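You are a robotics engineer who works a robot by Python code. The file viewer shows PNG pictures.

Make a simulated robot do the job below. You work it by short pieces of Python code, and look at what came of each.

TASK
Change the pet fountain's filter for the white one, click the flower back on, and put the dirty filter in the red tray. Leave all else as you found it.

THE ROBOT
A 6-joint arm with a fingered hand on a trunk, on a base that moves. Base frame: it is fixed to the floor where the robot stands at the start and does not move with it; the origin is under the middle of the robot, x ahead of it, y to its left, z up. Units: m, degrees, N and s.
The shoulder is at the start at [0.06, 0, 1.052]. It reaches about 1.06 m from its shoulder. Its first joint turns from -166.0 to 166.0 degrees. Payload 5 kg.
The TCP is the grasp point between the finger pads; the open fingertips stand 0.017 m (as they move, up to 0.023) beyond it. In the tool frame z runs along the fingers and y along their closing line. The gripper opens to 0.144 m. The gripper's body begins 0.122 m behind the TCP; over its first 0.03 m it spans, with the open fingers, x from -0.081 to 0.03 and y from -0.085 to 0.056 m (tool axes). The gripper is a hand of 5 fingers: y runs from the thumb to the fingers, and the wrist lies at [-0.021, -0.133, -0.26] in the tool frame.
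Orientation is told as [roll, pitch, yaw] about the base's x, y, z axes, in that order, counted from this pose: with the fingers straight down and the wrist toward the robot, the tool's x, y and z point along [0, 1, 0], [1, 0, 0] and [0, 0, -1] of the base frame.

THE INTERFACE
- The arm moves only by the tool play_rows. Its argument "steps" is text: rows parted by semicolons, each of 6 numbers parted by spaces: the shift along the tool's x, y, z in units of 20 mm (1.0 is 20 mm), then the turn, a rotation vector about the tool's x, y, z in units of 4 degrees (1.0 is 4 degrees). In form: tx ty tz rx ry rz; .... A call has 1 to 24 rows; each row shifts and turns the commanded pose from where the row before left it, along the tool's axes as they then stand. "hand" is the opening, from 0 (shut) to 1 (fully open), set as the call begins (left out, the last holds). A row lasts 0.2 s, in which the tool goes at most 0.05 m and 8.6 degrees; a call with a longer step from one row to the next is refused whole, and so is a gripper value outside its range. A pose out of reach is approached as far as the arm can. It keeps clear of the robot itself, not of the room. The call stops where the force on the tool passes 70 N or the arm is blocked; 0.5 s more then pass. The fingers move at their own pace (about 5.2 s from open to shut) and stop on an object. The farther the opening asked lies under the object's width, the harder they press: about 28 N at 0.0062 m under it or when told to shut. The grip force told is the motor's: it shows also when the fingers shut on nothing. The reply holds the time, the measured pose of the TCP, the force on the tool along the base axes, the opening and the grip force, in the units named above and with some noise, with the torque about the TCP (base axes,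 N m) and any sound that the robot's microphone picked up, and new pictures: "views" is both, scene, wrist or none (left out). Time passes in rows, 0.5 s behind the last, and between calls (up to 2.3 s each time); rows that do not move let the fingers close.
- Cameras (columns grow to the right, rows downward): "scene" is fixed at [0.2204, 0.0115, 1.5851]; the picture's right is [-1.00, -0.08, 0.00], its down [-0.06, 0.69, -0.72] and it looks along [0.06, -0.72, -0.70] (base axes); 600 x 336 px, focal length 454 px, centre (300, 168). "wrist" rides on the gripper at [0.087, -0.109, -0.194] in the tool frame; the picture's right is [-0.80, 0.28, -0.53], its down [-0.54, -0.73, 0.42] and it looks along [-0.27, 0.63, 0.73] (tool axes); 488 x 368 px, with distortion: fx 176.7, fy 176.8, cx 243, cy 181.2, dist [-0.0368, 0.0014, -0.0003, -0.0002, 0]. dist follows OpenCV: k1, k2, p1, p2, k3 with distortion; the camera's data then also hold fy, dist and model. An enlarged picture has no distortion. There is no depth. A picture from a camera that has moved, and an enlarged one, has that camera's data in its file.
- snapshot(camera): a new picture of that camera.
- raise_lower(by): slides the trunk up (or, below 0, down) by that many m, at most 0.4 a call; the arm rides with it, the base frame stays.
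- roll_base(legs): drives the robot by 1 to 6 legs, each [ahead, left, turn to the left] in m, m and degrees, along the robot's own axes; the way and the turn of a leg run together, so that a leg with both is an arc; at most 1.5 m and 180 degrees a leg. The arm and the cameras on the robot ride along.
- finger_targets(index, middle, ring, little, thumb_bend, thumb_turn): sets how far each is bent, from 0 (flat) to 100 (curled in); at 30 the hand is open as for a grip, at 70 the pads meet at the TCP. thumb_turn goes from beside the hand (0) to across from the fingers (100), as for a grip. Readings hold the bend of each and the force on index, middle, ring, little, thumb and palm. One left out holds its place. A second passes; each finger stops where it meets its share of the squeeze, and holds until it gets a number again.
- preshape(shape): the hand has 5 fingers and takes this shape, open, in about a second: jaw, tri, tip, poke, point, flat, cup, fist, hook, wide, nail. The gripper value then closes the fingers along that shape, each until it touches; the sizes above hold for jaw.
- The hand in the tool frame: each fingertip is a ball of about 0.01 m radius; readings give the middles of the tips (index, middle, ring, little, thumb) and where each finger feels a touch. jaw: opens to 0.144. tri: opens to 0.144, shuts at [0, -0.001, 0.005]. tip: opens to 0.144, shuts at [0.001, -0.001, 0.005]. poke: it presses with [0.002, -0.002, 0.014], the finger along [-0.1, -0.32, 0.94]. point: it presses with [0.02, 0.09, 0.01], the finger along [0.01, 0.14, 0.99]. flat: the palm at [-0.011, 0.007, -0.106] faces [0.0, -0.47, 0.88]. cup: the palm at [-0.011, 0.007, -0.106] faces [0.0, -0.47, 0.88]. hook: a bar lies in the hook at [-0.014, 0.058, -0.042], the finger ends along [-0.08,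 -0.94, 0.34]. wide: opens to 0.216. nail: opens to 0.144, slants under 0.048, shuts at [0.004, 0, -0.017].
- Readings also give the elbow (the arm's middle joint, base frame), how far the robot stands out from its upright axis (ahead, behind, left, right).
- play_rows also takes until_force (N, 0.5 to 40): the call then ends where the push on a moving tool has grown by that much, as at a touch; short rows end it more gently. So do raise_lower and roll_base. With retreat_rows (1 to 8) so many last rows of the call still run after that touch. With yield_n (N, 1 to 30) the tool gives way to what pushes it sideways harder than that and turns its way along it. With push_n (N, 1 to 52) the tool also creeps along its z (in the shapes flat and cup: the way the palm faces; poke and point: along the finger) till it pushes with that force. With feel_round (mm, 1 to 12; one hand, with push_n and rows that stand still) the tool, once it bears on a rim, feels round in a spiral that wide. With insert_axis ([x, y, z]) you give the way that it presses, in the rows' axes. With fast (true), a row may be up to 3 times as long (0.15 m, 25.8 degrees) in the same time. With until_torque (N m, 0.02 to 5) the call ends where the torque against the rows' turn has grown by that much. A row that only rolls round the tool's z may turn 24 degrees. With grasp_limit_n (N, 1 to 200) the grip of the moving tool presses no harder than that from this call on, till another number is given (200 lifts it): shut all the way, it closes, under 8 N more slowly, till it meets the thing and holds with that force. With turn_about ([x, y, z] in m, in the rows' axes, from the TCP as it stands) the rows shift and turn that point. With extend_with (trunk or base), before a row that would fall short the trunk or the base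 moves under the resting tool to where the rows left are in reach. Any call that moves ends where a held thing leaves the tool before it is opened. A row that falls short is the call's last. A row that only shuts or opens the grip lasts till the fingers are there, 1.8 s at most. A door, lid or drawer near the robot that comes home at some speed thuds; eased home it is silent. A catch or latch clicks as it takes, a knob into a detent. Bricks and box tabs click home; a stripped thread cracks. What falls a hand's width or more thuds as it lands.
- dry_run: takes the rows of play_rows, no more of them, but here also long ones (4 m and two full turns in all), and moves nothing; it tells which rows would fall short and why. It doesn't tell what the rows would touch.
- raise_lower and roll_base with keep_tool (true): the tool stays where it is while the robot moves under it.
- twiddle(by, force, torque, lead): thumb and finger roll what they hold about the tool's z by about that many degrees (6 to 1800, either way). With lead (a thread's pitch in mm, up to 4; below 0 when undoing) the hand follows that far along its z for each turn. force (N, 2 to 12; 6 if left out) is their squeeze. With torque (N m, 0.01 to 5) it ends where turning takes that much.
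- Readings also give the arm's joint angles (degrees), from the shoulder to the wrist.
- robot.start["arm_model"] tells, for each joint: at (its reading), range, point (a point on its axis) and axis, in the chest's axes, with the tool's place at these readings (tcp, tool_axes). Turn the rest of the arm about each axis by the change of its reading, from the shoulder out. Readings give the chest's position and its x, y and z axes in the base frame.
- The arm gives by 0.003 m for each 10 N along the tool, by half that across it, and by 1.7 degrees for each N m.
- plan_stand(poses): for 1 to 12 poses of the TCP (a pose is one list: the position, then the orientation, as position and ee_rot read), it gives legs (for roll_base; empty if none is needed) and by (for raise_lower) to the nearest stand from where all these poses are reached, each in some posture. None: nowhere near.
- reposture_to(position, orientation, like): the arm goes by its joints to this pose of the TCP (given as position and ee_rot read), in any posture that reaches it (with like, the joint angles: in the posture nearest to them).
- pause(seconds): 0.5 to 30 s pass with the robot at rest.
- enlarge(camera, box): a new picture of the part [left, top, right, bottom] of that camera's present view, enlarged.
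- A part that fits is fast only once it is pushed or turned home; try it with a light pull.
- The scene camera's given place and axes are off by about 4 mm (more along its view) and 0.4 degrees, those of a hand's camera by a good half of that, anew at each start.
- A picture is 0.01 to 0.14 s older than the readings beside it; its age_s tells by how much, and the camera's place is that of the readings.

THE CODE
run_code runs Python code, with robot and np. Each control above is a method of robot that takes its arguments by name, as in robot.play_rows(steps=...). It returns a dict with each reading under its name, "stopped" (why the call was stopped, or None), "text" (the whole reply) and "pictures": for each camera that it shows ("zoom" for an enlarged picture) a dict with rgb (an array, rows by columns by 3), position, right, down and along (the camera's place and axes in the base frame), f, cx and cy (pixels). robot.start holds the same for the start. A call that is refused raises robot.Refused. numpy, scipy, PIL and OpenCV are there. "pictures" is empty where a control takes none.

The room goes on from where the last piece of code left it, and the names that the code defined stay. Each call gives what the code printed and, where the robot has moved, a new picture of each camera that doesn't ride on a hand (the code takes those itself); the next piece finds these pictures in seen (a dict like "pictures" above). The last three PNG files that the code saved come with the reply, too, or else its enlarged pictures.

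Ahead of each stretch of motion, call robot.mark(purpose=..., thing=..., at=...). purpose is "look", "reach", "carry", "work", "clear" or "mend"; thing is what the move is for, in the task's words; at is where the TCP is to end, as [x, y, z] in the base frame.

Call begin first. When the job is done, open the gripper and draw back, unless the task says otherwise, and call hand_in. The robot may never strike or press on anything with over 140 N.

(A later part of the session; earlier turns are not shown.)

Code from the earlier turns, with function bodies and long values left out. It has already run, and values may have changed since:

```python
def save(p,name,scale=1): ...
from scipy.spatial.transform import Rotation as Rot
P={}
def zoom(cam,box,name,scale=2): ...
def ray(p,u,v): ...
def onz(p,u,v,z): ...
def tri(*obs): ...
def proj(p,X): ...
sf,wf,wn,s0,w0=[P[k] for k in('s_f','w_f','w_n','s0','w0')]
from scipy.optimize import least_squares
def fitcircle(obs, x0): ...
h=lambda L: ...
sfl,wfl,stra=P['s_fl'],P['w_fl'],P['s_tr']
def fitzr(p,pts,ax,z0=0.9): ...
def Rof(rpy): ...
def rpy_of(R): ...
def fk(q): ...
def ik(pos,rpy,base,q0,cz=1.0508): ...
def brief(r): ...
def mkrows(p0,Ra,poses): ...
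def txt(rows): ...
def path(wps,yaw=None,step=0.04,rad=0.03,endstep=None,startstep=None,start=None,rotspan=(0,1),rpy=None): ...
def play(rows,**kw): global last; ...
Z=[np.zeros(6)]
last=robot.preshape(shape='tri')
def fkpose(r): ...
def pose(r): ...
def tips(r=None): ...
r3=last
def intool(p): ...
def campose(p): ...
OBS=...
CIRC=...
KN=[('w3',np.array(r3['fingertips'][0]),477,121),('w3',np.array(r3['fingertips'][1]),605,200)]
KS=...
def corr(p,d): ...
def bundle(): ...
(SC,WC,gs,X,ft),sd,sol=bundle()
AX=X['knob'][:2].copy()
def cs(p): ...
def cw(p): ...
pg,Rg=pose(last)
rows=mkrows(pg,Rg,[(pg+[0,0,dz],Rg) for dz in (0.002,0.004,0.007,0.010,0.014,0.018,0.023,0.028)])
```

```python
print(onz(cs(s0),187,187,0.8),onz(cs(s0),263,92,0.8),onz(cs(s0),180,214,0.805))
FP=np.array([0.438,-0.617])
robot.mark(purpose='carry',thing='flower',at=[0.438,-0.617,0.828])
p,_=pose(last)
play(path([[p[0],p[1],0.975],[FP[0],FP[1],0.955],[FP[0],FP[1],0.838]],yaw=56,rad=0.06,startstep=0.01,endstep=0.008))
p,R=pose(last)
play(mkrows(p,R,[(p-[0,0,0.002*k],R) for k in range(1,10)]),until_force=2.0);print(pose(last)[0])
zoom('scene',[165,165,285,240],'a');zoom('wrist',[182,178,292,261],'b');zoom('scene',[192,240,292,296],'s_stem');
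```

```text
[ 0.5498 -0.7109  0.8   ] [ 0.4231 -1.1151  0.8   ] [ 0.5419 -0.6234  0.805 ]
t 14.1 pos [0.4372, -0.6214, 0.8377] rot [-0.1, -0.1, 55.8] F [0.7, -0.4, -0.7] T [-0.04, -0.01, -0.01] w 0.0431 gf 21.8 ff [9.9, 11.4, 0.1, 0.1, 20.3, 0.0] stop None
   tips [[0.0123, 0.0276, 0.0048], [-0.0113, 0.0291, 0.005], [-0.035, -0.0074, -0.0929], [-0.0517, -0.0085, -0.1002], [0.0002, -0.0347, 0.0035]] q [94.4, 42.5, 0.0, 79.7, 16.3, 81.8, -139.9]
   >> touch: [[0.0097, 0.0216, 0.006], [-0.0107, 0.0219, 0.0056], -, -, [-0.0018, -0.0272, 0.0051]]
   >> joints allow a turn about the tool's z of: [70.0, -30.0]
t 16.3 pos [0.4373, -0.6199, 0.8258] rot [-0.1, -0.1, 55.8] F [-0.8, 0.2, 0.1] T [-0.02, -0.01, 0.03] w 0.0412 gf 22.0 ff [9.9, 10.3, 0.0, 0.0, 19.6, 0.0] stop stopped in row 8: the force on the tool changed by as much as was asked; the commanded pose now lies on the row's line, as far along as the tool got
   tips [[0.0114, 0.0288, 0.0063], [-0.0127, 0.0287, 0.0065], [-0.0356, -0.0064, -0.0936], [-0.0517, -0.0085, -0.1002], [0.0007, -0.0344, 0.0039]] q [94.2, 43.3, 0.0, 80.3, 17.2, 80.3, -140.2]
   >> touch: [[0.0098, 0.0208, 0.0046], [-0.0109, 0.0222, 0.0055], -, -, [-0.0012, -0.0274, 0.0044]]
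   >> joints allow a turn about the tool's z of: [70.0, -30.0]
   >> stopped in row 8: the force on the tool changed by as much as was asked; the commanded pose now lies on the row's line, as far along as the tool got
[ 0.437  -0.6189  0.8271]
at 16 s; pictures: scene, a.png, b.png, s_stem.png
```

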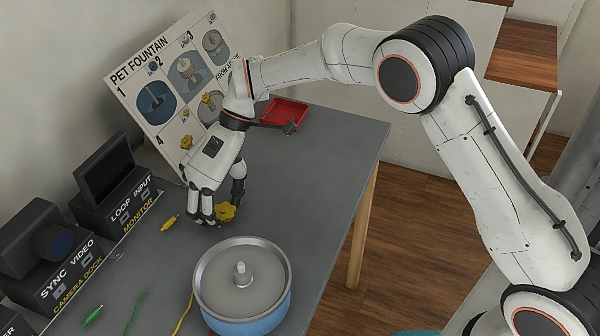

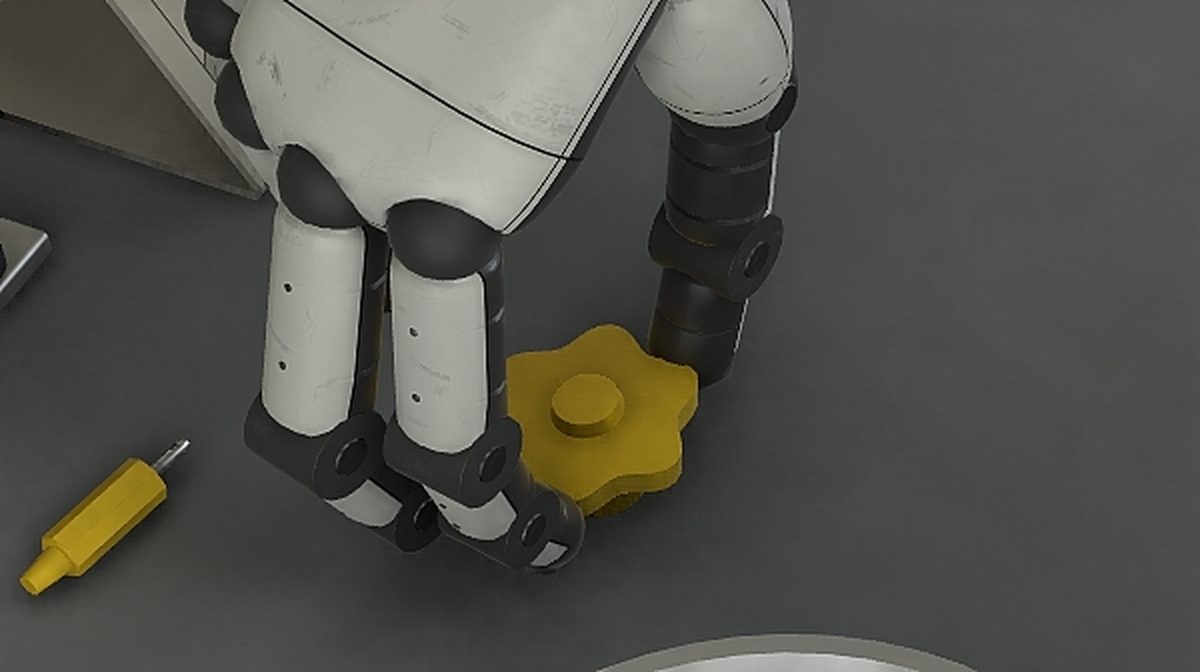

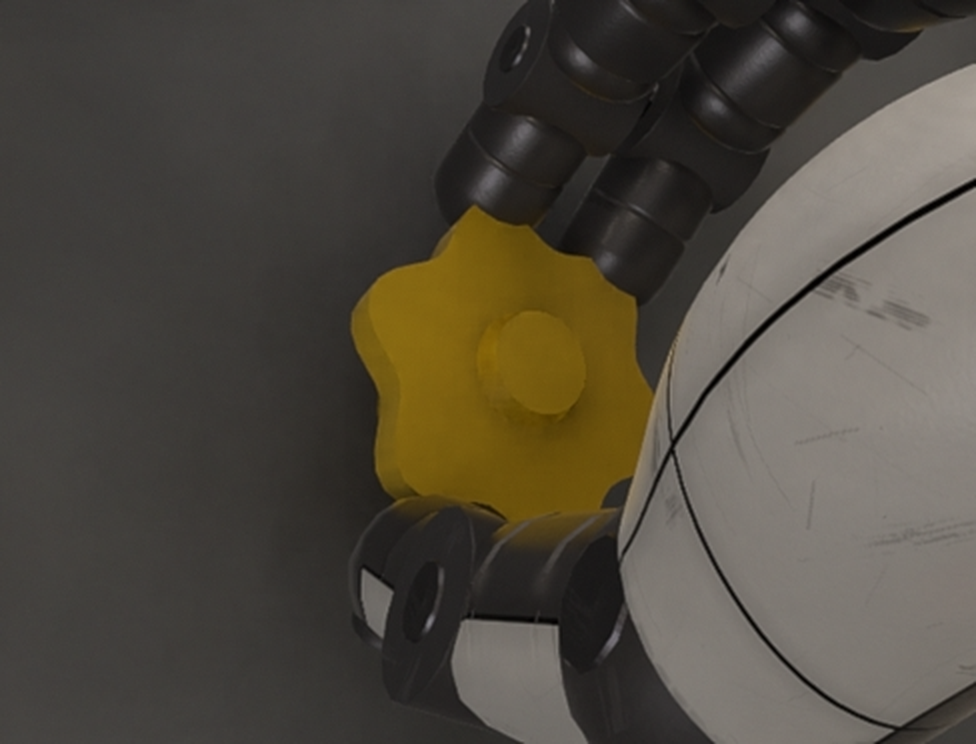

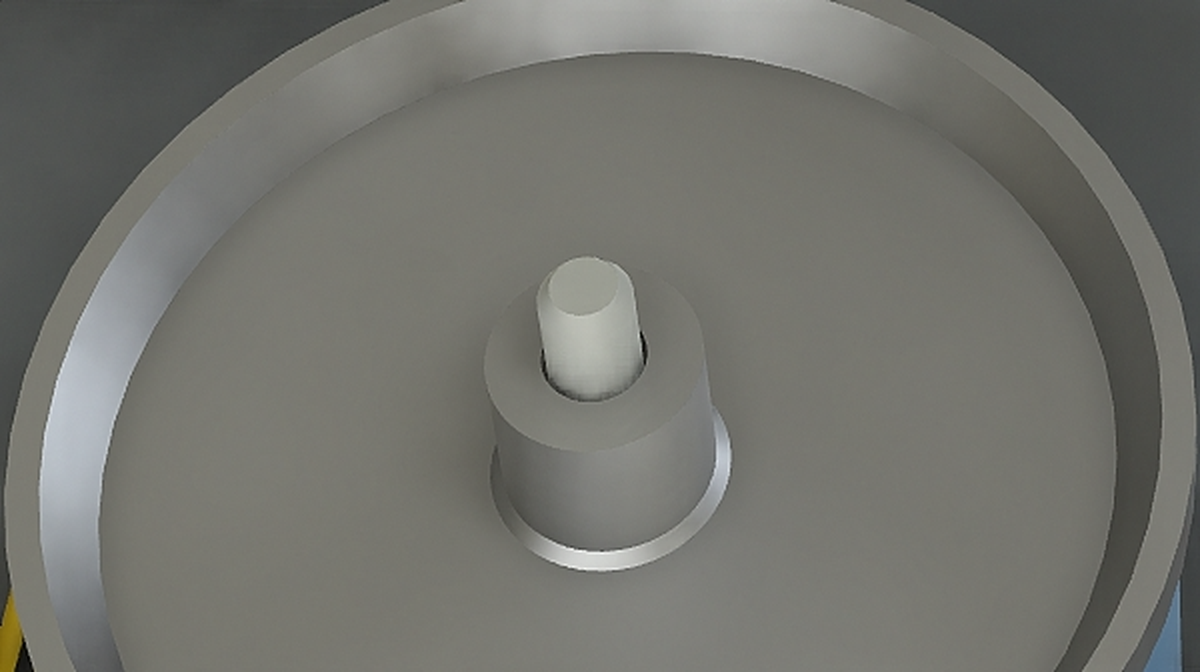

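```python
pF=pose(last)[0].copy()
sst=cs(P['s_stem'])
print('stem top',fitzr(sst,h([(586,257),(549,288),(617,284),(580,316)]),AX,0.92),'hole',fitzr(sst,h([(541,360),(647,350),(590,402),(620,394)]),AX),'tube',fitzr(sst,h([(485,365),(703,345),(588,451),(660,428)]),AX))
robot.mark(purpose='clear',thing='flower',at=[float(pF[0]),float(pF[1]),0.90])
play(Z*3,hand=0.45)
robot.mark(purpose='reach',thing='fountain lid',at=[float(AX[0]),float(AX[1]),0.894])
play(path([[pF[0],pF[1],0.96],[AX[0],AX[1],0.97],[AX[0],AX[1],0.945]],yaw=56,rad=0.06,startstep=0.008,endstep=0.008));print(pose(last)[0])
zoom('scene',[175,180,275,236],'s_fp');zoom('wrist',[182,178,292,261],'w6');
```

```text
stem top (array([0.9181, 0.005 ]), np.float64(0.0003)) hole (array([0.9002, 0.0078]), np.float64(0.0002)) tube (array([0.9  , 0.016]), np.float64(0.0002))
t 18.1 pos [0.4373, -0.6201, 0.826] rot [-0.2, -0.1, 55.8] F [0.0, -0.4, -0.7] T [0.03, -0.02, -0.02] w 0.0637 gf 0.0 ff [0.1, 0.0, 0.0, 0.1, 0.0, 0.0] stop None
   tips [[0.0128, 0.0419, 0.006], [-0.0133, 0.0419, 0.0061], [-0.034, -0.0099, -0.0786], [-0.0519, -0.0121, -0.0885], [0.0001, -0.0437, 0.0045]] q [94.2, 43.3, 0.0, 80.3, 17.2, 80.3, -140.2]
   >> mean force: [-0.02, 0.21, -0.03]
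   >> joints allow a turn about the tool's z of: [70.0, -30.0]
t 20.7 pos [0.3638, -0.4312, 0.9458] rot [-0.2, 0.0, 55.7] F [0.4, -0.4, -0.1] T [0.02, 0.01, -0.02] w 0.0637 gf 0.0 ff [0.1, 0.0, 0.1, 0.0, 0.1, 0.0] stop None
   tips [[0.0128, 0.0419, 0.006], [-0.0133, 0.0419, 0.0061], [-0.034, -0.0099, -0.0786], [-0.0513, -0.0124, -0.088], [0.0001, -0.0437, 0.0045]] q [82.9, 9.3, 0.0, 113.3, 22.1, 73.5, -129.2]
   >> joints allow a turn about the tool's z of: [50.0, -50.0]
[ 0.3638 -0.4303  0.9461]
at 21 s; pictures: scene, s_fp.png, w6.png
```

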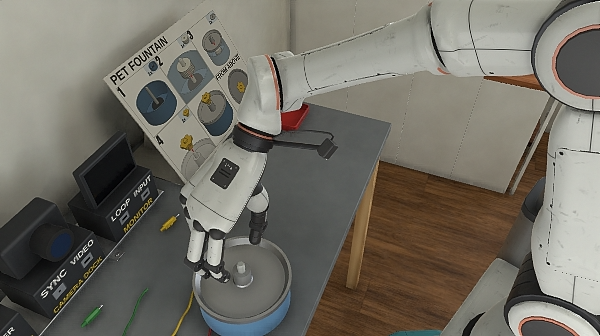

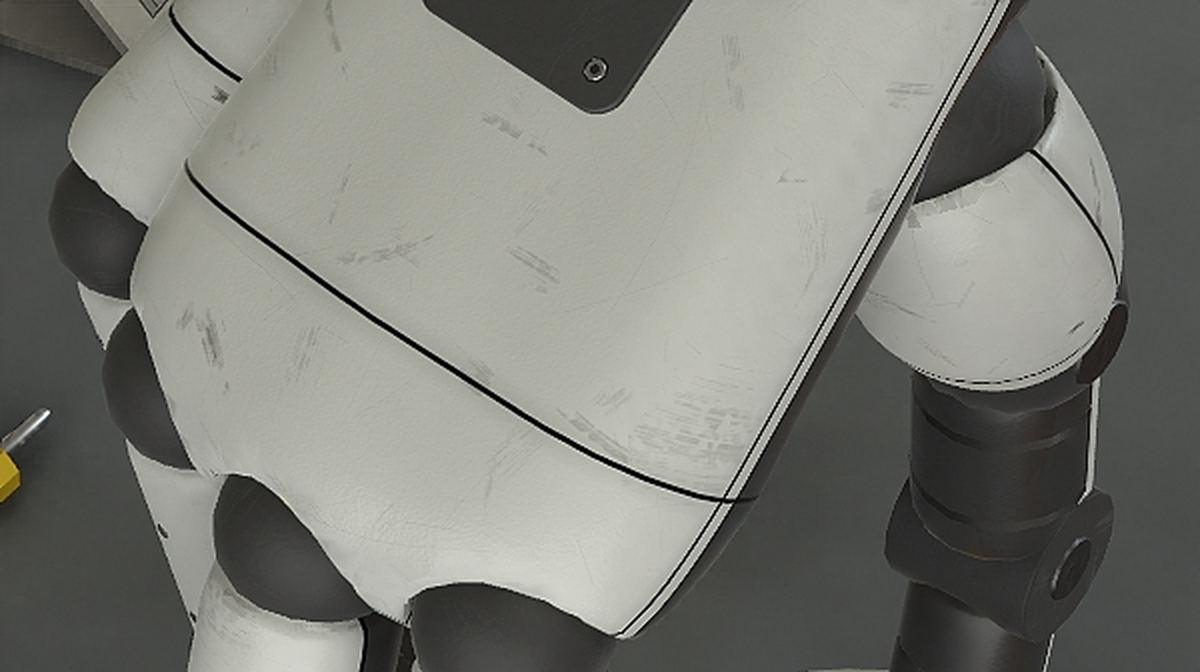

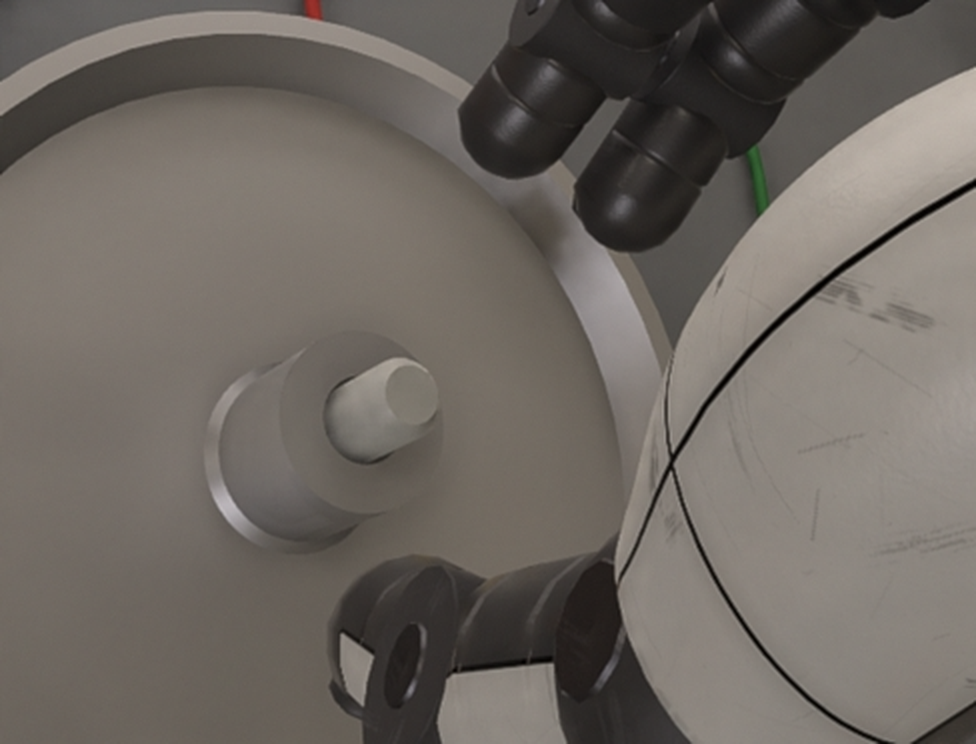

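```python
print(campose(P['w6'])[0],fkpose(last)[0],last['position'])
print(onz(cw(P['w6']),411/2,391/2,0.918),tri((cw(P['w6']),411/2,391/2),(sst,583/2,286/2)))
print(fitzr(cw(P['w6']),h([(203,455),(297,553),(235,528),(250,373)]),AX,0.87))
print(last['chest position'],last['robot x, y, heading'])
p=robot.snapshot(camera='wrist')['pictures']['wrist'];save(p,'a.png',2)
```

```text
[ 0.3653 -0.4304  0.9457] [ 0.3638 -0.4294  0.9464] [0.3638, -0.4312, 0.9458]
[ 0.3617 -0.4278  0.918 ] (array([ 0.3606, -0.4282,  0.9198]), [np.float64(8.724558893364948e-05), np.float64(8.724558893359741e-05)])
(array([0.8737, 0.0176]), np.float64(0.0006))
[-0.1278, -0.3629, 1.0521] [-0.1269, -0.363, 52.3]
at 21 s; pictures: a.png
```

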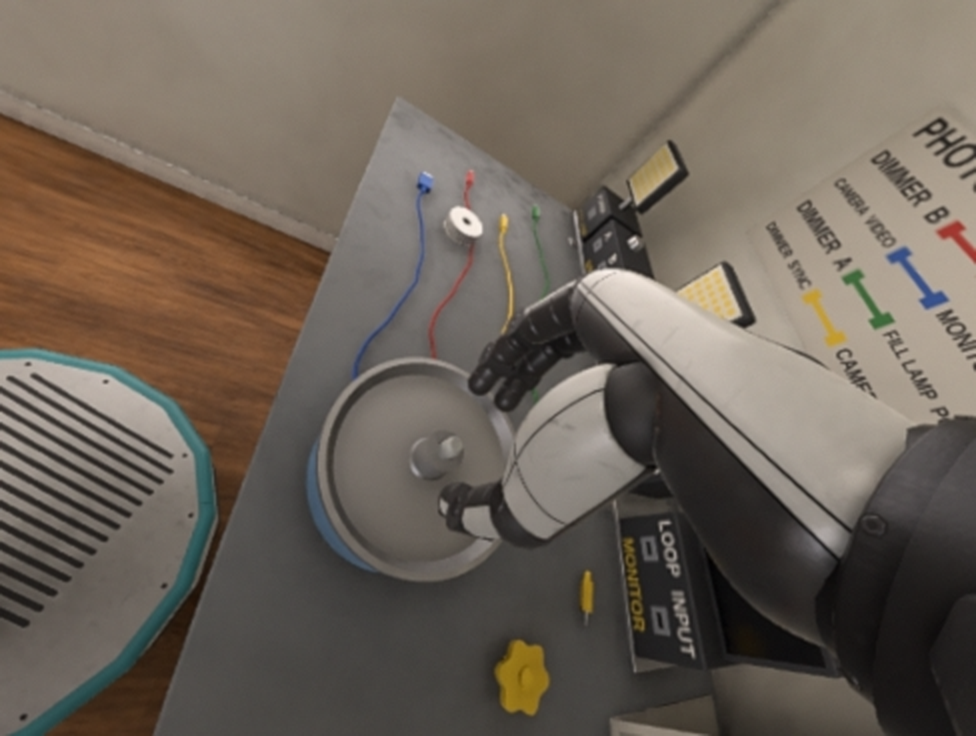

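```python
AX=np.array([0.3608,-0.4288])
play(path([[AX[0]-0.0005,AX[1]-0.0007,0.894]],yaw=56,step=0.018,endstep=0.006),hand=0.33);print(pose(last)[0])
play(Z*6,hand=0.0,grasp_limit_n=22);print(pose(last)[0],tips());rlid=last
zoom('scene',[172,215,312,336],'a');zoom('wrist',[182,178,292,261],'w7');
```

```text
t 21.9 pos [0.3586, -0.4305, 0.8933] rot [0.2, -0.1, 56.3] F [0.2, -0.5, -0.6] T [-0.02, -0.03, 0.01] w 0.0479 gf 0.0 ff [0.1, 0.0, 0.0, 0.0, 0.0, 0.1] stop None
   tips [[0.0118, 0.0339, 0.0059], [-0.0128, 0.0332, 0.0048], [-0.0352, -0.0107, -0.0784], [-0.0521, -0.0123, -0.0878], [-0.0007, -0.035, 0.0036]] q [83.1, 13.4, 0.0, 116.4, 26.7, 67.9, -133.4]
   >> joints allow a turn about the tool's z of: [60.0, -50.0]
[ 0.3589 -0.4293  0.894 ]
t 24.3 pos [0.3587, -0.4305, 0.8933] rot [0.2, -0.2, 56.2] F [-0.6, 0.2, 1.0] T [0.06, -0.02, 0.01] w 0.024 gf 22.2 ff [8.6, 9.5, 0.0, 0.0, 18.3, 0.0] stop None
   tips [[0.0127, 0.0191, 0.0045], [-0.0135, 0.0199, 0.0044], [-0.0361, -0.0082, -0.0915], [-0.0513, -0.0073, -0.099], [-0.0012, -0.0239, 0.0045]] q [83.1, 13.4, 0.0, 116.4, 26.8, 67.9, -133.5]
   >> mean force: [-0.01, 0.19, -0.08]
   >> touch: [[0.008, 0.0131, 0.0047], [-0.0102, 0.013, 0.0047], -, -, [-0.0019, -0.0161, 0.0043]]
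   >> joints allow a turn about the tool's z of: [60.0, -50.0]
[ 0.3592 -0.4292  0.894 ] [[ 0.3592 -0.4063  0.8896]
 [ 0.3815 -0.4202  0.8896]
 [ 0.3469 -0.4497  0.8895]]
at 24 s; pictures: scene, a.png, w7.png
```

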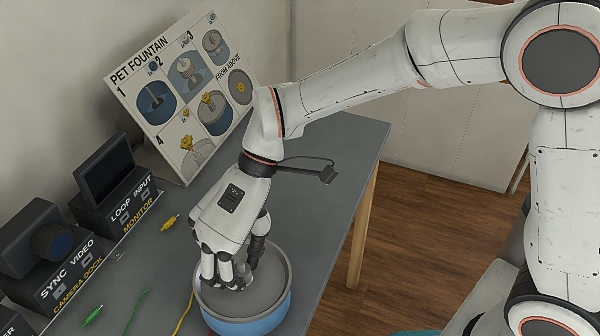

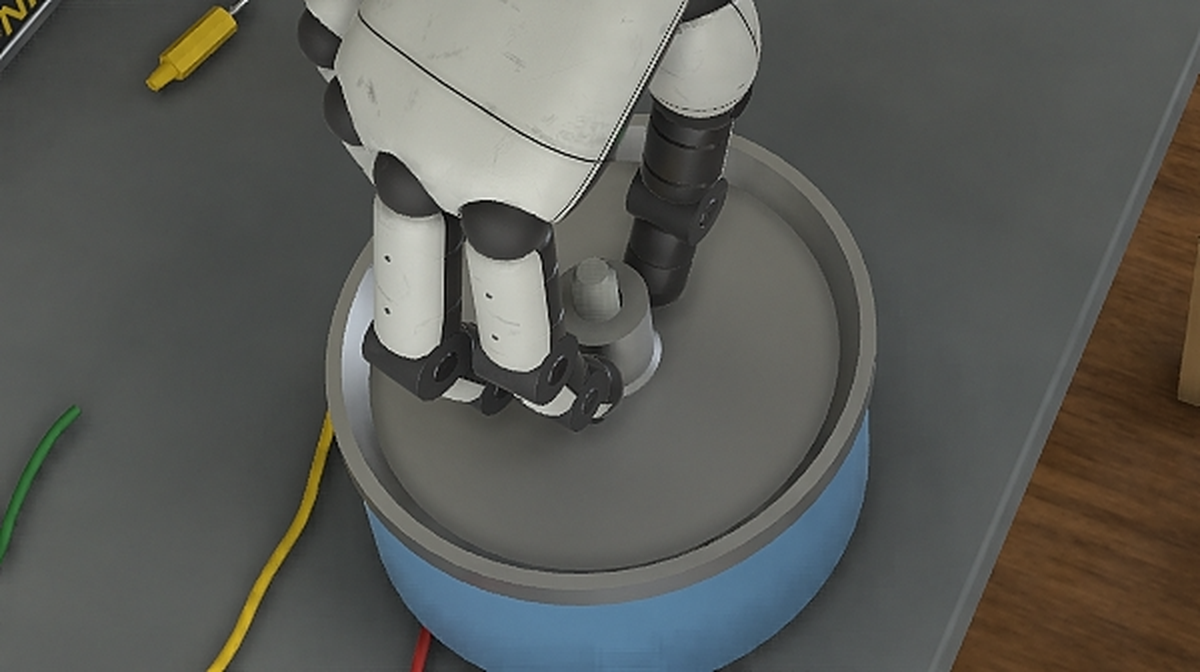

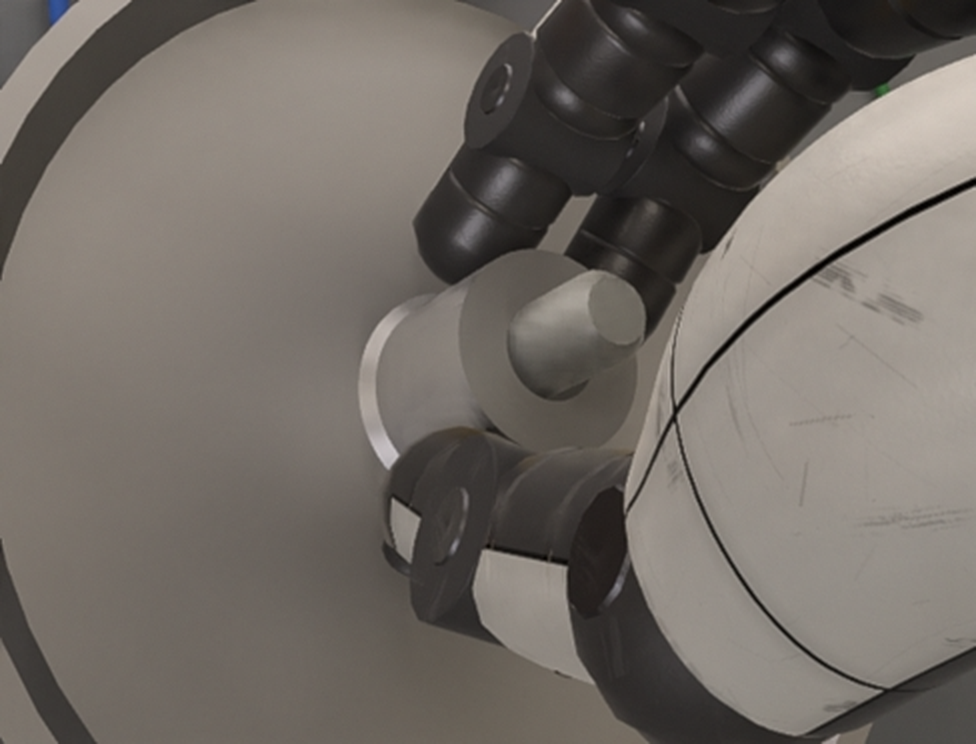

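```python
pl,Rl=pose(last)
LP=np.array([0.268,-0.672])
robot.mark(purpose='carry',thing='fountain lid',at=[0.268,-0.672,0.828])
play(mkrows(pl,Rl,[(pl+[0,0,0.005*k],Rl) for k in range(1,16)]),until_force=7);print(pose(last)[0])
zoom('scene',[160,200,330,336],'a');zoom('wrist',[182,178,292,261],'w8');
p=robot.snapshot(camera='wrist')['pictures']['wrist'];save(p,'b.png',2)
```

```text
t 27.8 pos [0.3571, -0.4295, 0.9681] rot [0.1, -0.1, 56.3] F [-0.6, 0.3, -2.7] T [0.01, 0.0, -0.04] w 0.024 gf 21.8 ff [8.4, 10.5, 0.1, 0.1, 19.1, 0.0] stop None
   tips [[0.0127, 0.0191, 0.0045], [-0.0135, 0.0199, 0.0044], [-0.0367, -0.0071, -0.0935], [-0.0517, -0.0088, -0.0997], [-0.0012, -0.0239, 0.0045]] q [83.2, 7.2, 0.0, 112.4, 19.8, 77.0, -128.6]
   >> touch: [[0.0074, 0.0135, 0.0046], [-0.0105, 0.0144, 0.0055], -, -, [-0.0019, -0.016, 0.0046]]
   >> joints allow a turn about the tool's z of: [60.0, -50.0]
[ 0.3577 -0.4289  0.9688]
at 28 s; pictures: scene, a.png, w8.png, b.png
```

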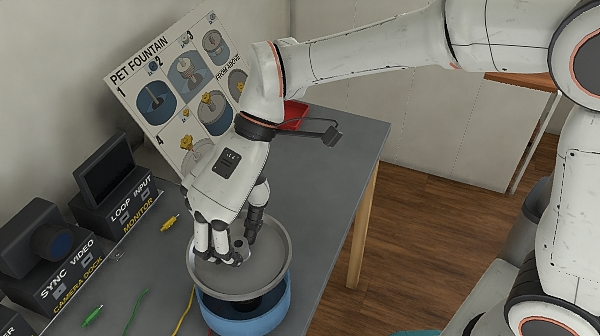

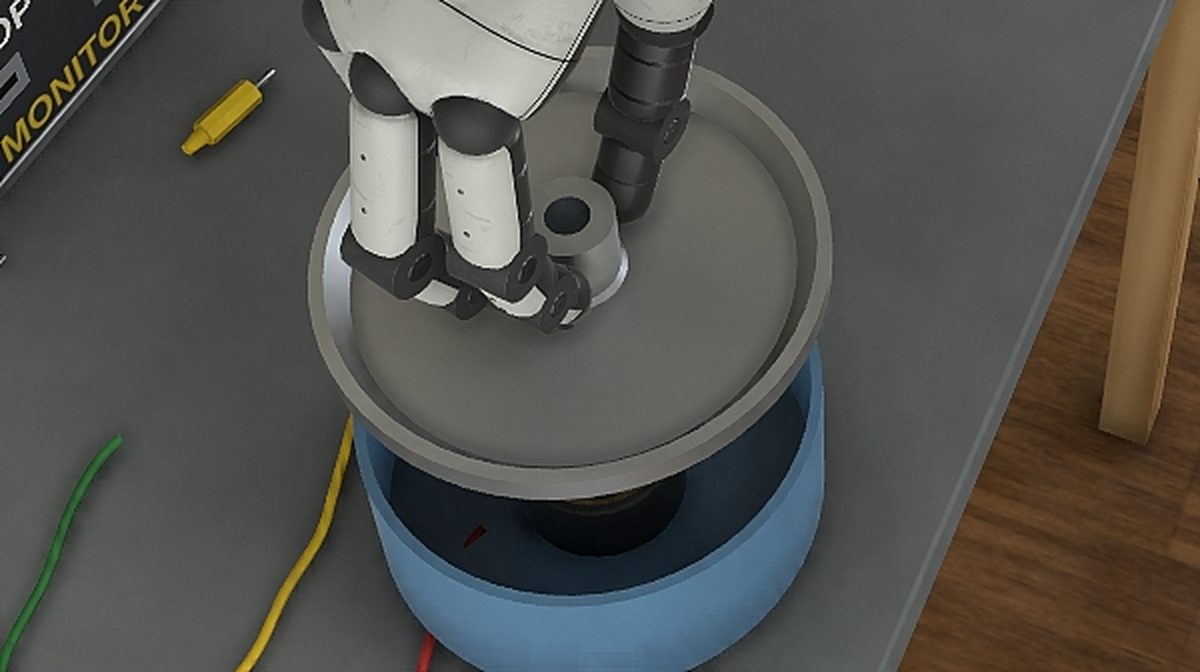

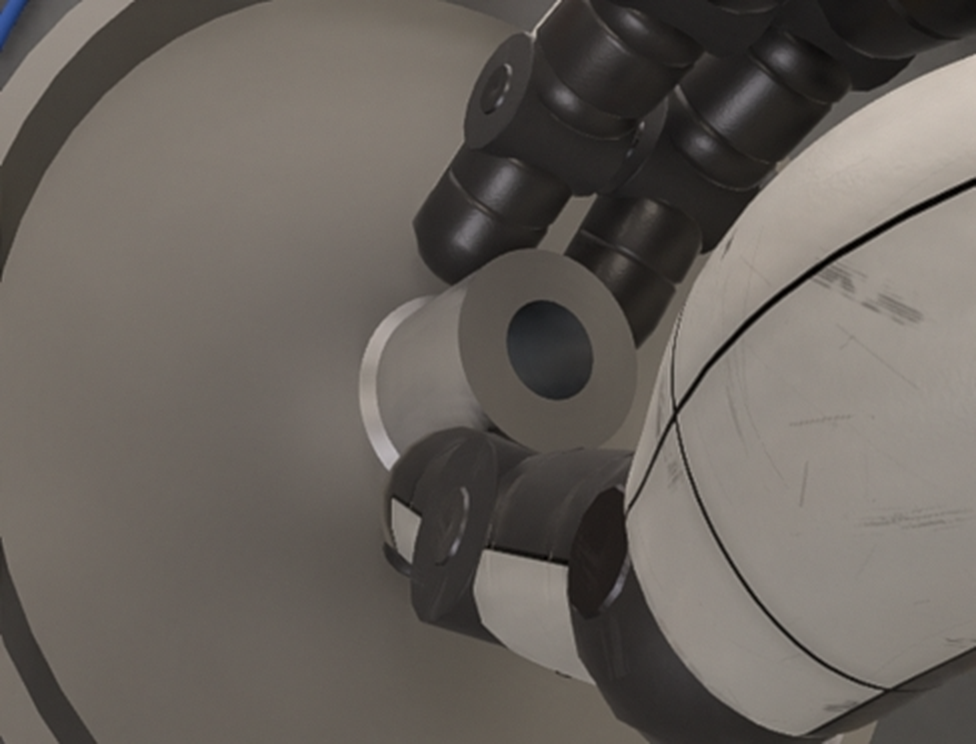

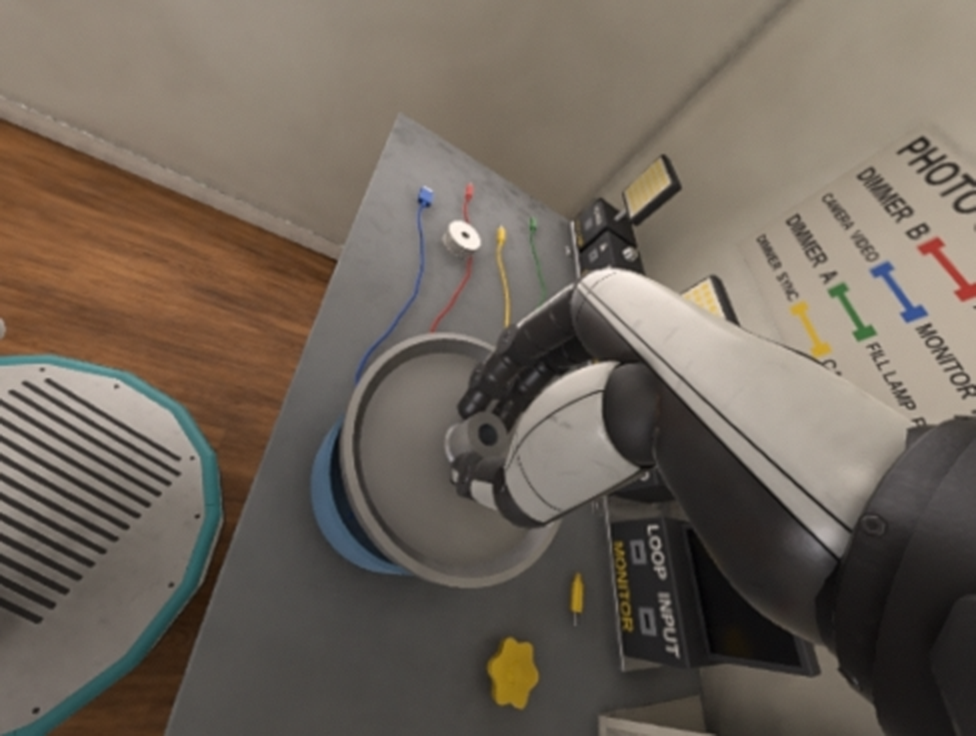

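```python
p,_=pose(last)
rows=path([[p[0],p[1],0.99],[LP[0],LP[1],0.98],[LP[0],LP[1],0.848]],yaw=56,rad=0.06,startstep=0.01,endstep=0.008,step=0.035)
t=robot.dry_run(steps=txt(rows))['text'];print(t)
assert 'every row' in t
play(rows)
p,R=pose(last)
play(mkrows(p,R,[(p-[0,0,0.003*k],R) for k in range(1,12)]),until_force=3.0);print(pose(last)[0])
zoom('scene',[220,145,360,235],'a');zoom('wrist',[182,178,292,261],'b');zoom('scene',[180,228,305,336],'s_open');
```

```text
every row is in reach
fingertips at the last pose, as now bent (base frame): [[0.269, -0.649, 0.842], [0.291, -0.663, 0.842], [0.295, -0.698, 0.94], [0.308, -0.708, 0.946], [0.255, -0.692, 0.843]]
t 30.9 pos [0.2703, -0.6729, 0.8453] rot [0.2, -0.2, 56.2] F [0.4, 0.4, -2.8] T [-0.02, -0.01, -0.01] w 0.0238 gf 22.5 ff [8.4, 10.8, 0.0, 0.0, 19.3, 0.0] stop None
   tips [[0.0127, 0.0191, 0.0045], [-0.0127, 0.0206, 0.0055], [-0.0367, -0.0071, -0.0935], [-0.0517, -0.0088, -0.0997], [-0.0009, -0.0223, 0.0036]] q [109.5, 32.5, 0.0, 95.7, 10.3, 86.0, -155.7]
   >> touch: [[0.0076, 0.0127, 0.0052], [-0.0102, 0.0153, 0.0055], -, -, [-0.0034, -0.0156, 0.0043]]
   >> joints allow a turn about the tool's z of: [90.0, -20.0]
t 33.1 pos [0.2694, -0.6715, 0.8273] rot [0.3, -0.1, 56.2] F [0.0, -0.1, 0.1] T [0.04, -0.06, 0.02] w 0.024 gf 21.9 ff [9.1, 10.2, 0.1, 0.1, 19.0, 0.1] stop stopped in row 8: the force on the tool changed by as much as was asked; the commanded pose now lies on the row's line, as far along as the tool got
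   tips [[0.0127, 0.0191, 0.0045], [-0.0123, 0.0208, 0.0045], [-0.0367, -0.0071, -0.0935], [-0.0517, -0.0088, -0.0997], [-0.0007, -0.0233, 0.0041]] q [109.6, 33.9, 0.0, 96.5, 11.6, 83.9, -156.5]
   >> touch: [[0.0077, 0.0129, 0.0038], [-0.0099, 0.0137, 0.0049], -, -, [-0.0024, -0.0161, 0.0037]]
   >> joints allow a turn about the tool's z of: [190.0, -20.0]
   >> stopped in row 8: the force on the tool changed by as much as was asked; the commanded pose now lies on the row's line, as far along as the tool got
[ 0.2688 -0.6709  0.8277]
at 33 s; pictures: scene, a.png, b.png, s_open.png
```

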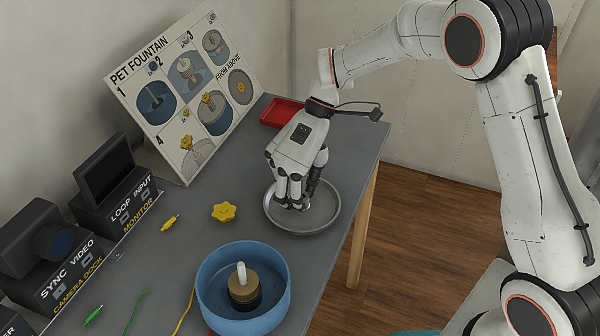

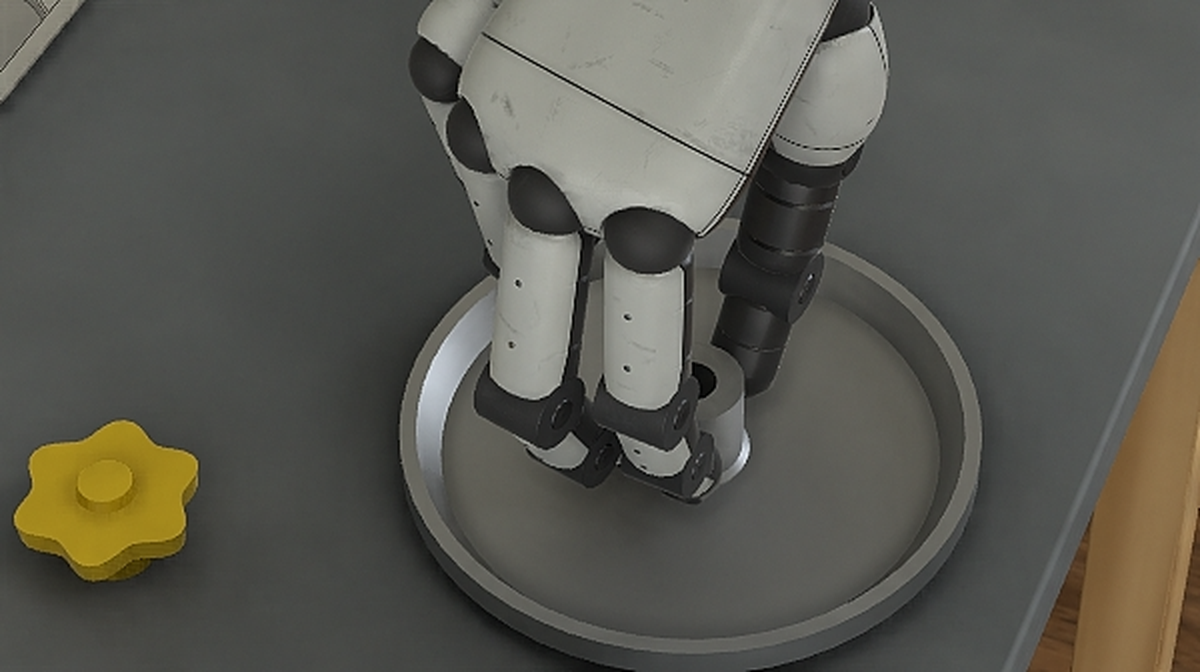

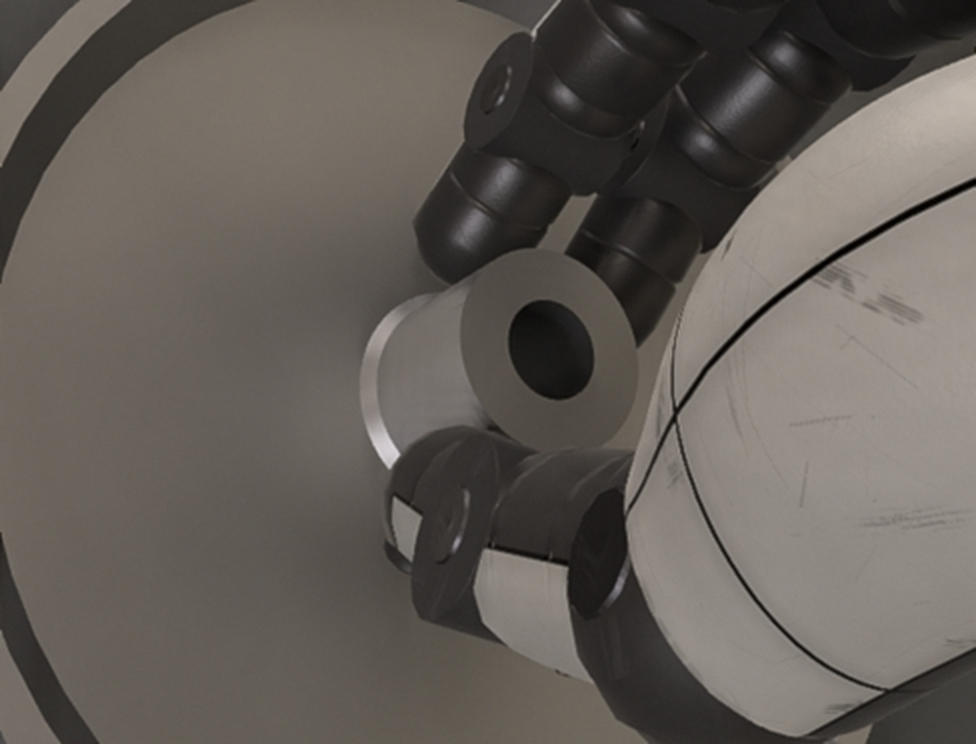

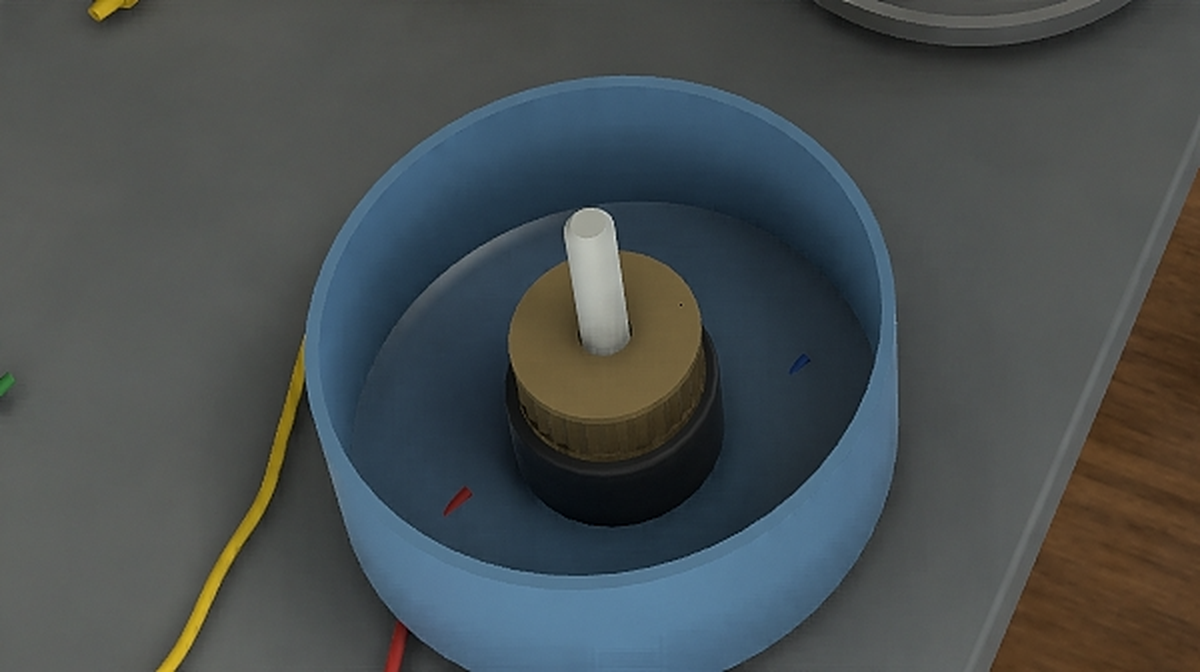

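```python
pL=pose(last)[0].copy();P['s_fp']=P['a']
so=cs(P['s_open'])
print('stem top',onz(so,589/2,223/2,0.918))
print('filter top',fitzr(so,h([(509,345),(702,322),(600,418),(640,252),(540,400),(675,390)]),AX,0.86))
print('filter bottom',fitzr(so,h([(605,461),(545,443),(680,430)]),AX,0.84))
print('pump top',fitzr(so,h([(505,385),(719,370),(608,474),(690,440)]),AX,0.84))
print('rim inner',fitzr(so,h([(620,86),(320,345),(882,310),(580,575),(400,520),(790,497)]),AX,0.86))
print('rim outer',fitzr(so,h([(620,75),(305,345),(896,310),(580,588)]),AX,0.86))
print('flower parked',onz(cs(P['s_fp']),104/2,481/2,0.935-0.103))
zoom('scene',[192,255,292,311],'s_df');
```

```text
stem top [ 0.3606 -0.4293  0.918 ]
filter top (array([0.8631, 0.0282]), np.float64(0.0007))
filter bottom (array([0.8411, 0.029 ]), np.float64(0.0002))
pump top (array([0.8382, 0.0318]), np.float64(0.0002))
rim inner (array([0.8728, 0.081 ]), np.float64(0.0004))
rim outer (array([0.8735, 0.0849]), np.float64(0.0001))
flower parked [ 0.4397 -0.6216  0.832 ]
at 33 s; pictures: s_df.png
```

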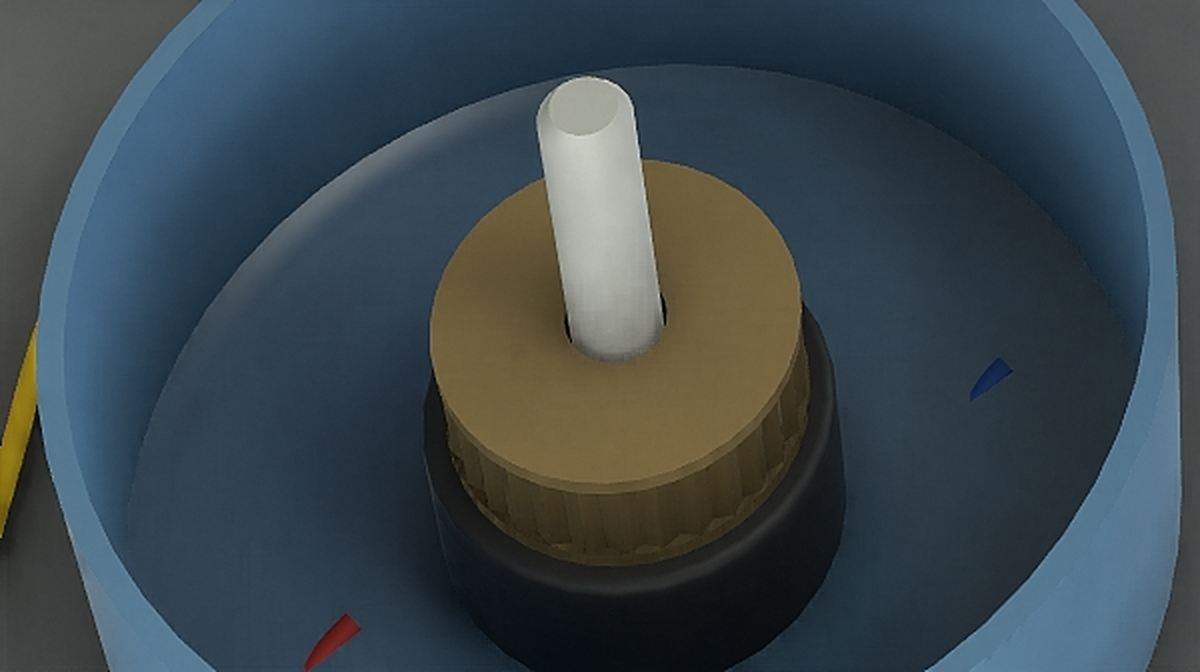

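```python
p3,R3=pose(r3)
for nm,u,v,x in(('iDIP',426,628,.0225),('iPIP',387,525,.0235),('mDIP',255,590,-.003),('mPIP',165,503,-.002),('tIP',875,66,.011)):
    o,d=ray(cs(P['s3']),u/2,v/2);o=R3.T@(o-p3);d=R3.T@d;print(nm,o+d*(x-o[0])/d[0])
base=[-0.1283,-0.363,52.15];q=np.array(last['joint angles'])
seq=[([.36,-.429,.96],25),([.36,-.429,.86],25),([.36,-.429,.96],25)]+[([.36-.016*s,-.429-.566*s,.96-.04*s],25-87*s) for s in np.linspace(0.125,1,8)]+[([.344,-.995,.823],-62)]
for pos,yaw in seq:
    q,e,pts=ik(pos,[0,0,yaw],base,q);print(np.round(pos,2),round(yaw),q.round(0),round(e,4))
st=cs(stra)
for z in (0.82,0.823):
    C=np.array([onz(st,u,v,z) for u,v in h([(478,127),(900,228),(722,505),(278,388)])]); print(C.mean(0),np.linalg.norm(C-np.roll(C,1,0),axis=1))
X_=onz(st,500/2,510/2,0.801)
for z in(0.82,0.823,0.826):print(z,proj(st,[X_[0],X_[1],z])*2)
```

```text
iDIP [ 0.0225  0.0541 -0.0128]
iPIP [ 0.0235  0.0579 -0.0461]
mDIP [-0.003   0.0649 -0.011 ]
mPIP [-0.002   0.0764 -0.0495]
tIP [ 0.011  -0.0602 -0.0233]
[ 0.36 -0.43  0.96] 25 [ 81.  -3.   0. 125.  32.  51. -97.] 0.0
[ 0.36 -0.43  0.86] 25 [  81.    7.    0.  130.   50.   40. -114.] 0.0
[ 0.36 -0.43  0.96] 25 [ 81.  -3.   0. 125.  32.  51. -97.] 0.0
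[ 0.36 -0.5   0.96] 14 [ 88.  -0.   0. 123.  33.  48. -94.] 0.0
[ 0.36 -0.57  0.95] 3 [ 94.   4.   0. 120.  33.  44. -88.] 0.0
[ 0.35 -0.64  0.94] -8 [ 99.   8.   0. 115.  32.  40. -80.] 0.0
[ 0.35 -0.71  0.94] -18 [103.  13.   0. 109.  29.  36. -70.] 0.0
[ 0.35 -0.78  0.94] -29 [105.  19.   0. 101.  23.  33. -56.] 0.0
[ 0.35 -0.85  0.93] -40 [108.  26.   0.  92.  12.  31. -38.] 0.0
[ 0.35 -0.92  0.92] -51 [109.  34.   0.  81.  -1.  33. -20.] 0.0
[ 0.34 -0.99  0.92] -62 [110.  44.   0.  65. -14.  39.  -4.] 0.0
[ 0.34 -1.    0.82] -62 [110.  50.   0.  69. -13.  28.   1.] 0.0
[ 0.3454 -0.9971  0.82  ] [0.1099 0.109  0.111  0.1097]
[ 0.3449 -0.9931  0.823 ] [0.1095 0.1085 0.1105 0.1093]
0.82 [[496.5944 443.966 ]]
0.823 [[496.0995 433.4362]]
0.826 [[495.603  422.8705]]
at 33 s; pictures: none, as the robot has not moved
```

```python
robot.mark(purpose='clear',thing='fountain lid',at=[float(pL[0]),float(pL[1]),0.90])
play(Z*2,hand=0.47)
robot.mark(purpose='reach',thing='dirty filter',at=[float(AX[0]),float(AX[1]),0.860])
play(path([[pL[0],pL[1],0.965],[AX[0],AX[1],0.985],[AX[0],AX[1],0.905]],yaw=25,rad=0.05,startstep=0.01,endstep=0.008,rotspan=(0.1,0.85)));print(pose(last)[0])
zoom('scene',[172,215,312,336],'a');zoom('wrist',[172,168,302,266],'w9');
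```

```text
t 34.8 pos [0.2693, -0.6716, 0.8273] rot [0.3, 0.0, 56.2] F [-0.7, 0.1, -0.6] T [-0.01, -0.02, -0.02] w 0.068 gf 0.1 ff [0.1, 0.0, 0.1, 0.1, 0.1, 0.0] stop None
   tips [[0.0128, 0.0433, 0.0056], [-0.0121, 0.0439, 0.0049], [-0.035, -0.0098, -0.0793], [-0.0522, -0.0116, -0.0881], [-0.0007, -0.0451, 0.0047]] q [109.6, 33.8, 0.0, 96.6, 11.6, 83.8, -156.4]
   >> mean force: [0.09, 0.08, 0.18]
   >> joints allow a turn about the tool's z of: [190.0, -20.0]
t 38.1 pos [0.3612, -0.4315, 0.9035] rot [-0.1, -0.1, 25.0] F [0.2, 0.4, -0.8] T [-0.02, -0.03, -0.01] w 0.0681 gf 0.0 ff [0.0, 0.0, 0.1, 0.1, 0.0, 0.0] stop None
   tips [[0.0128, 0.0433, 0.0056], [-0.0121, 0.0439, 0.0049], [-0.035, -0.0098, -0.0793], [-0.0522, -0.0116, -0.0881], [-0.0007, -0.0451, 0.0047]] q [81.3, 2.6, 0.0, 128.3, 41.2, 44.0, -105.3]
   >> joints allow a turn about the tool's z of: [20.0, -80.0]
[ 0.3608 -0.4304  0.9033]
at 38 s; pictures: scene, a.png, w9.png
```

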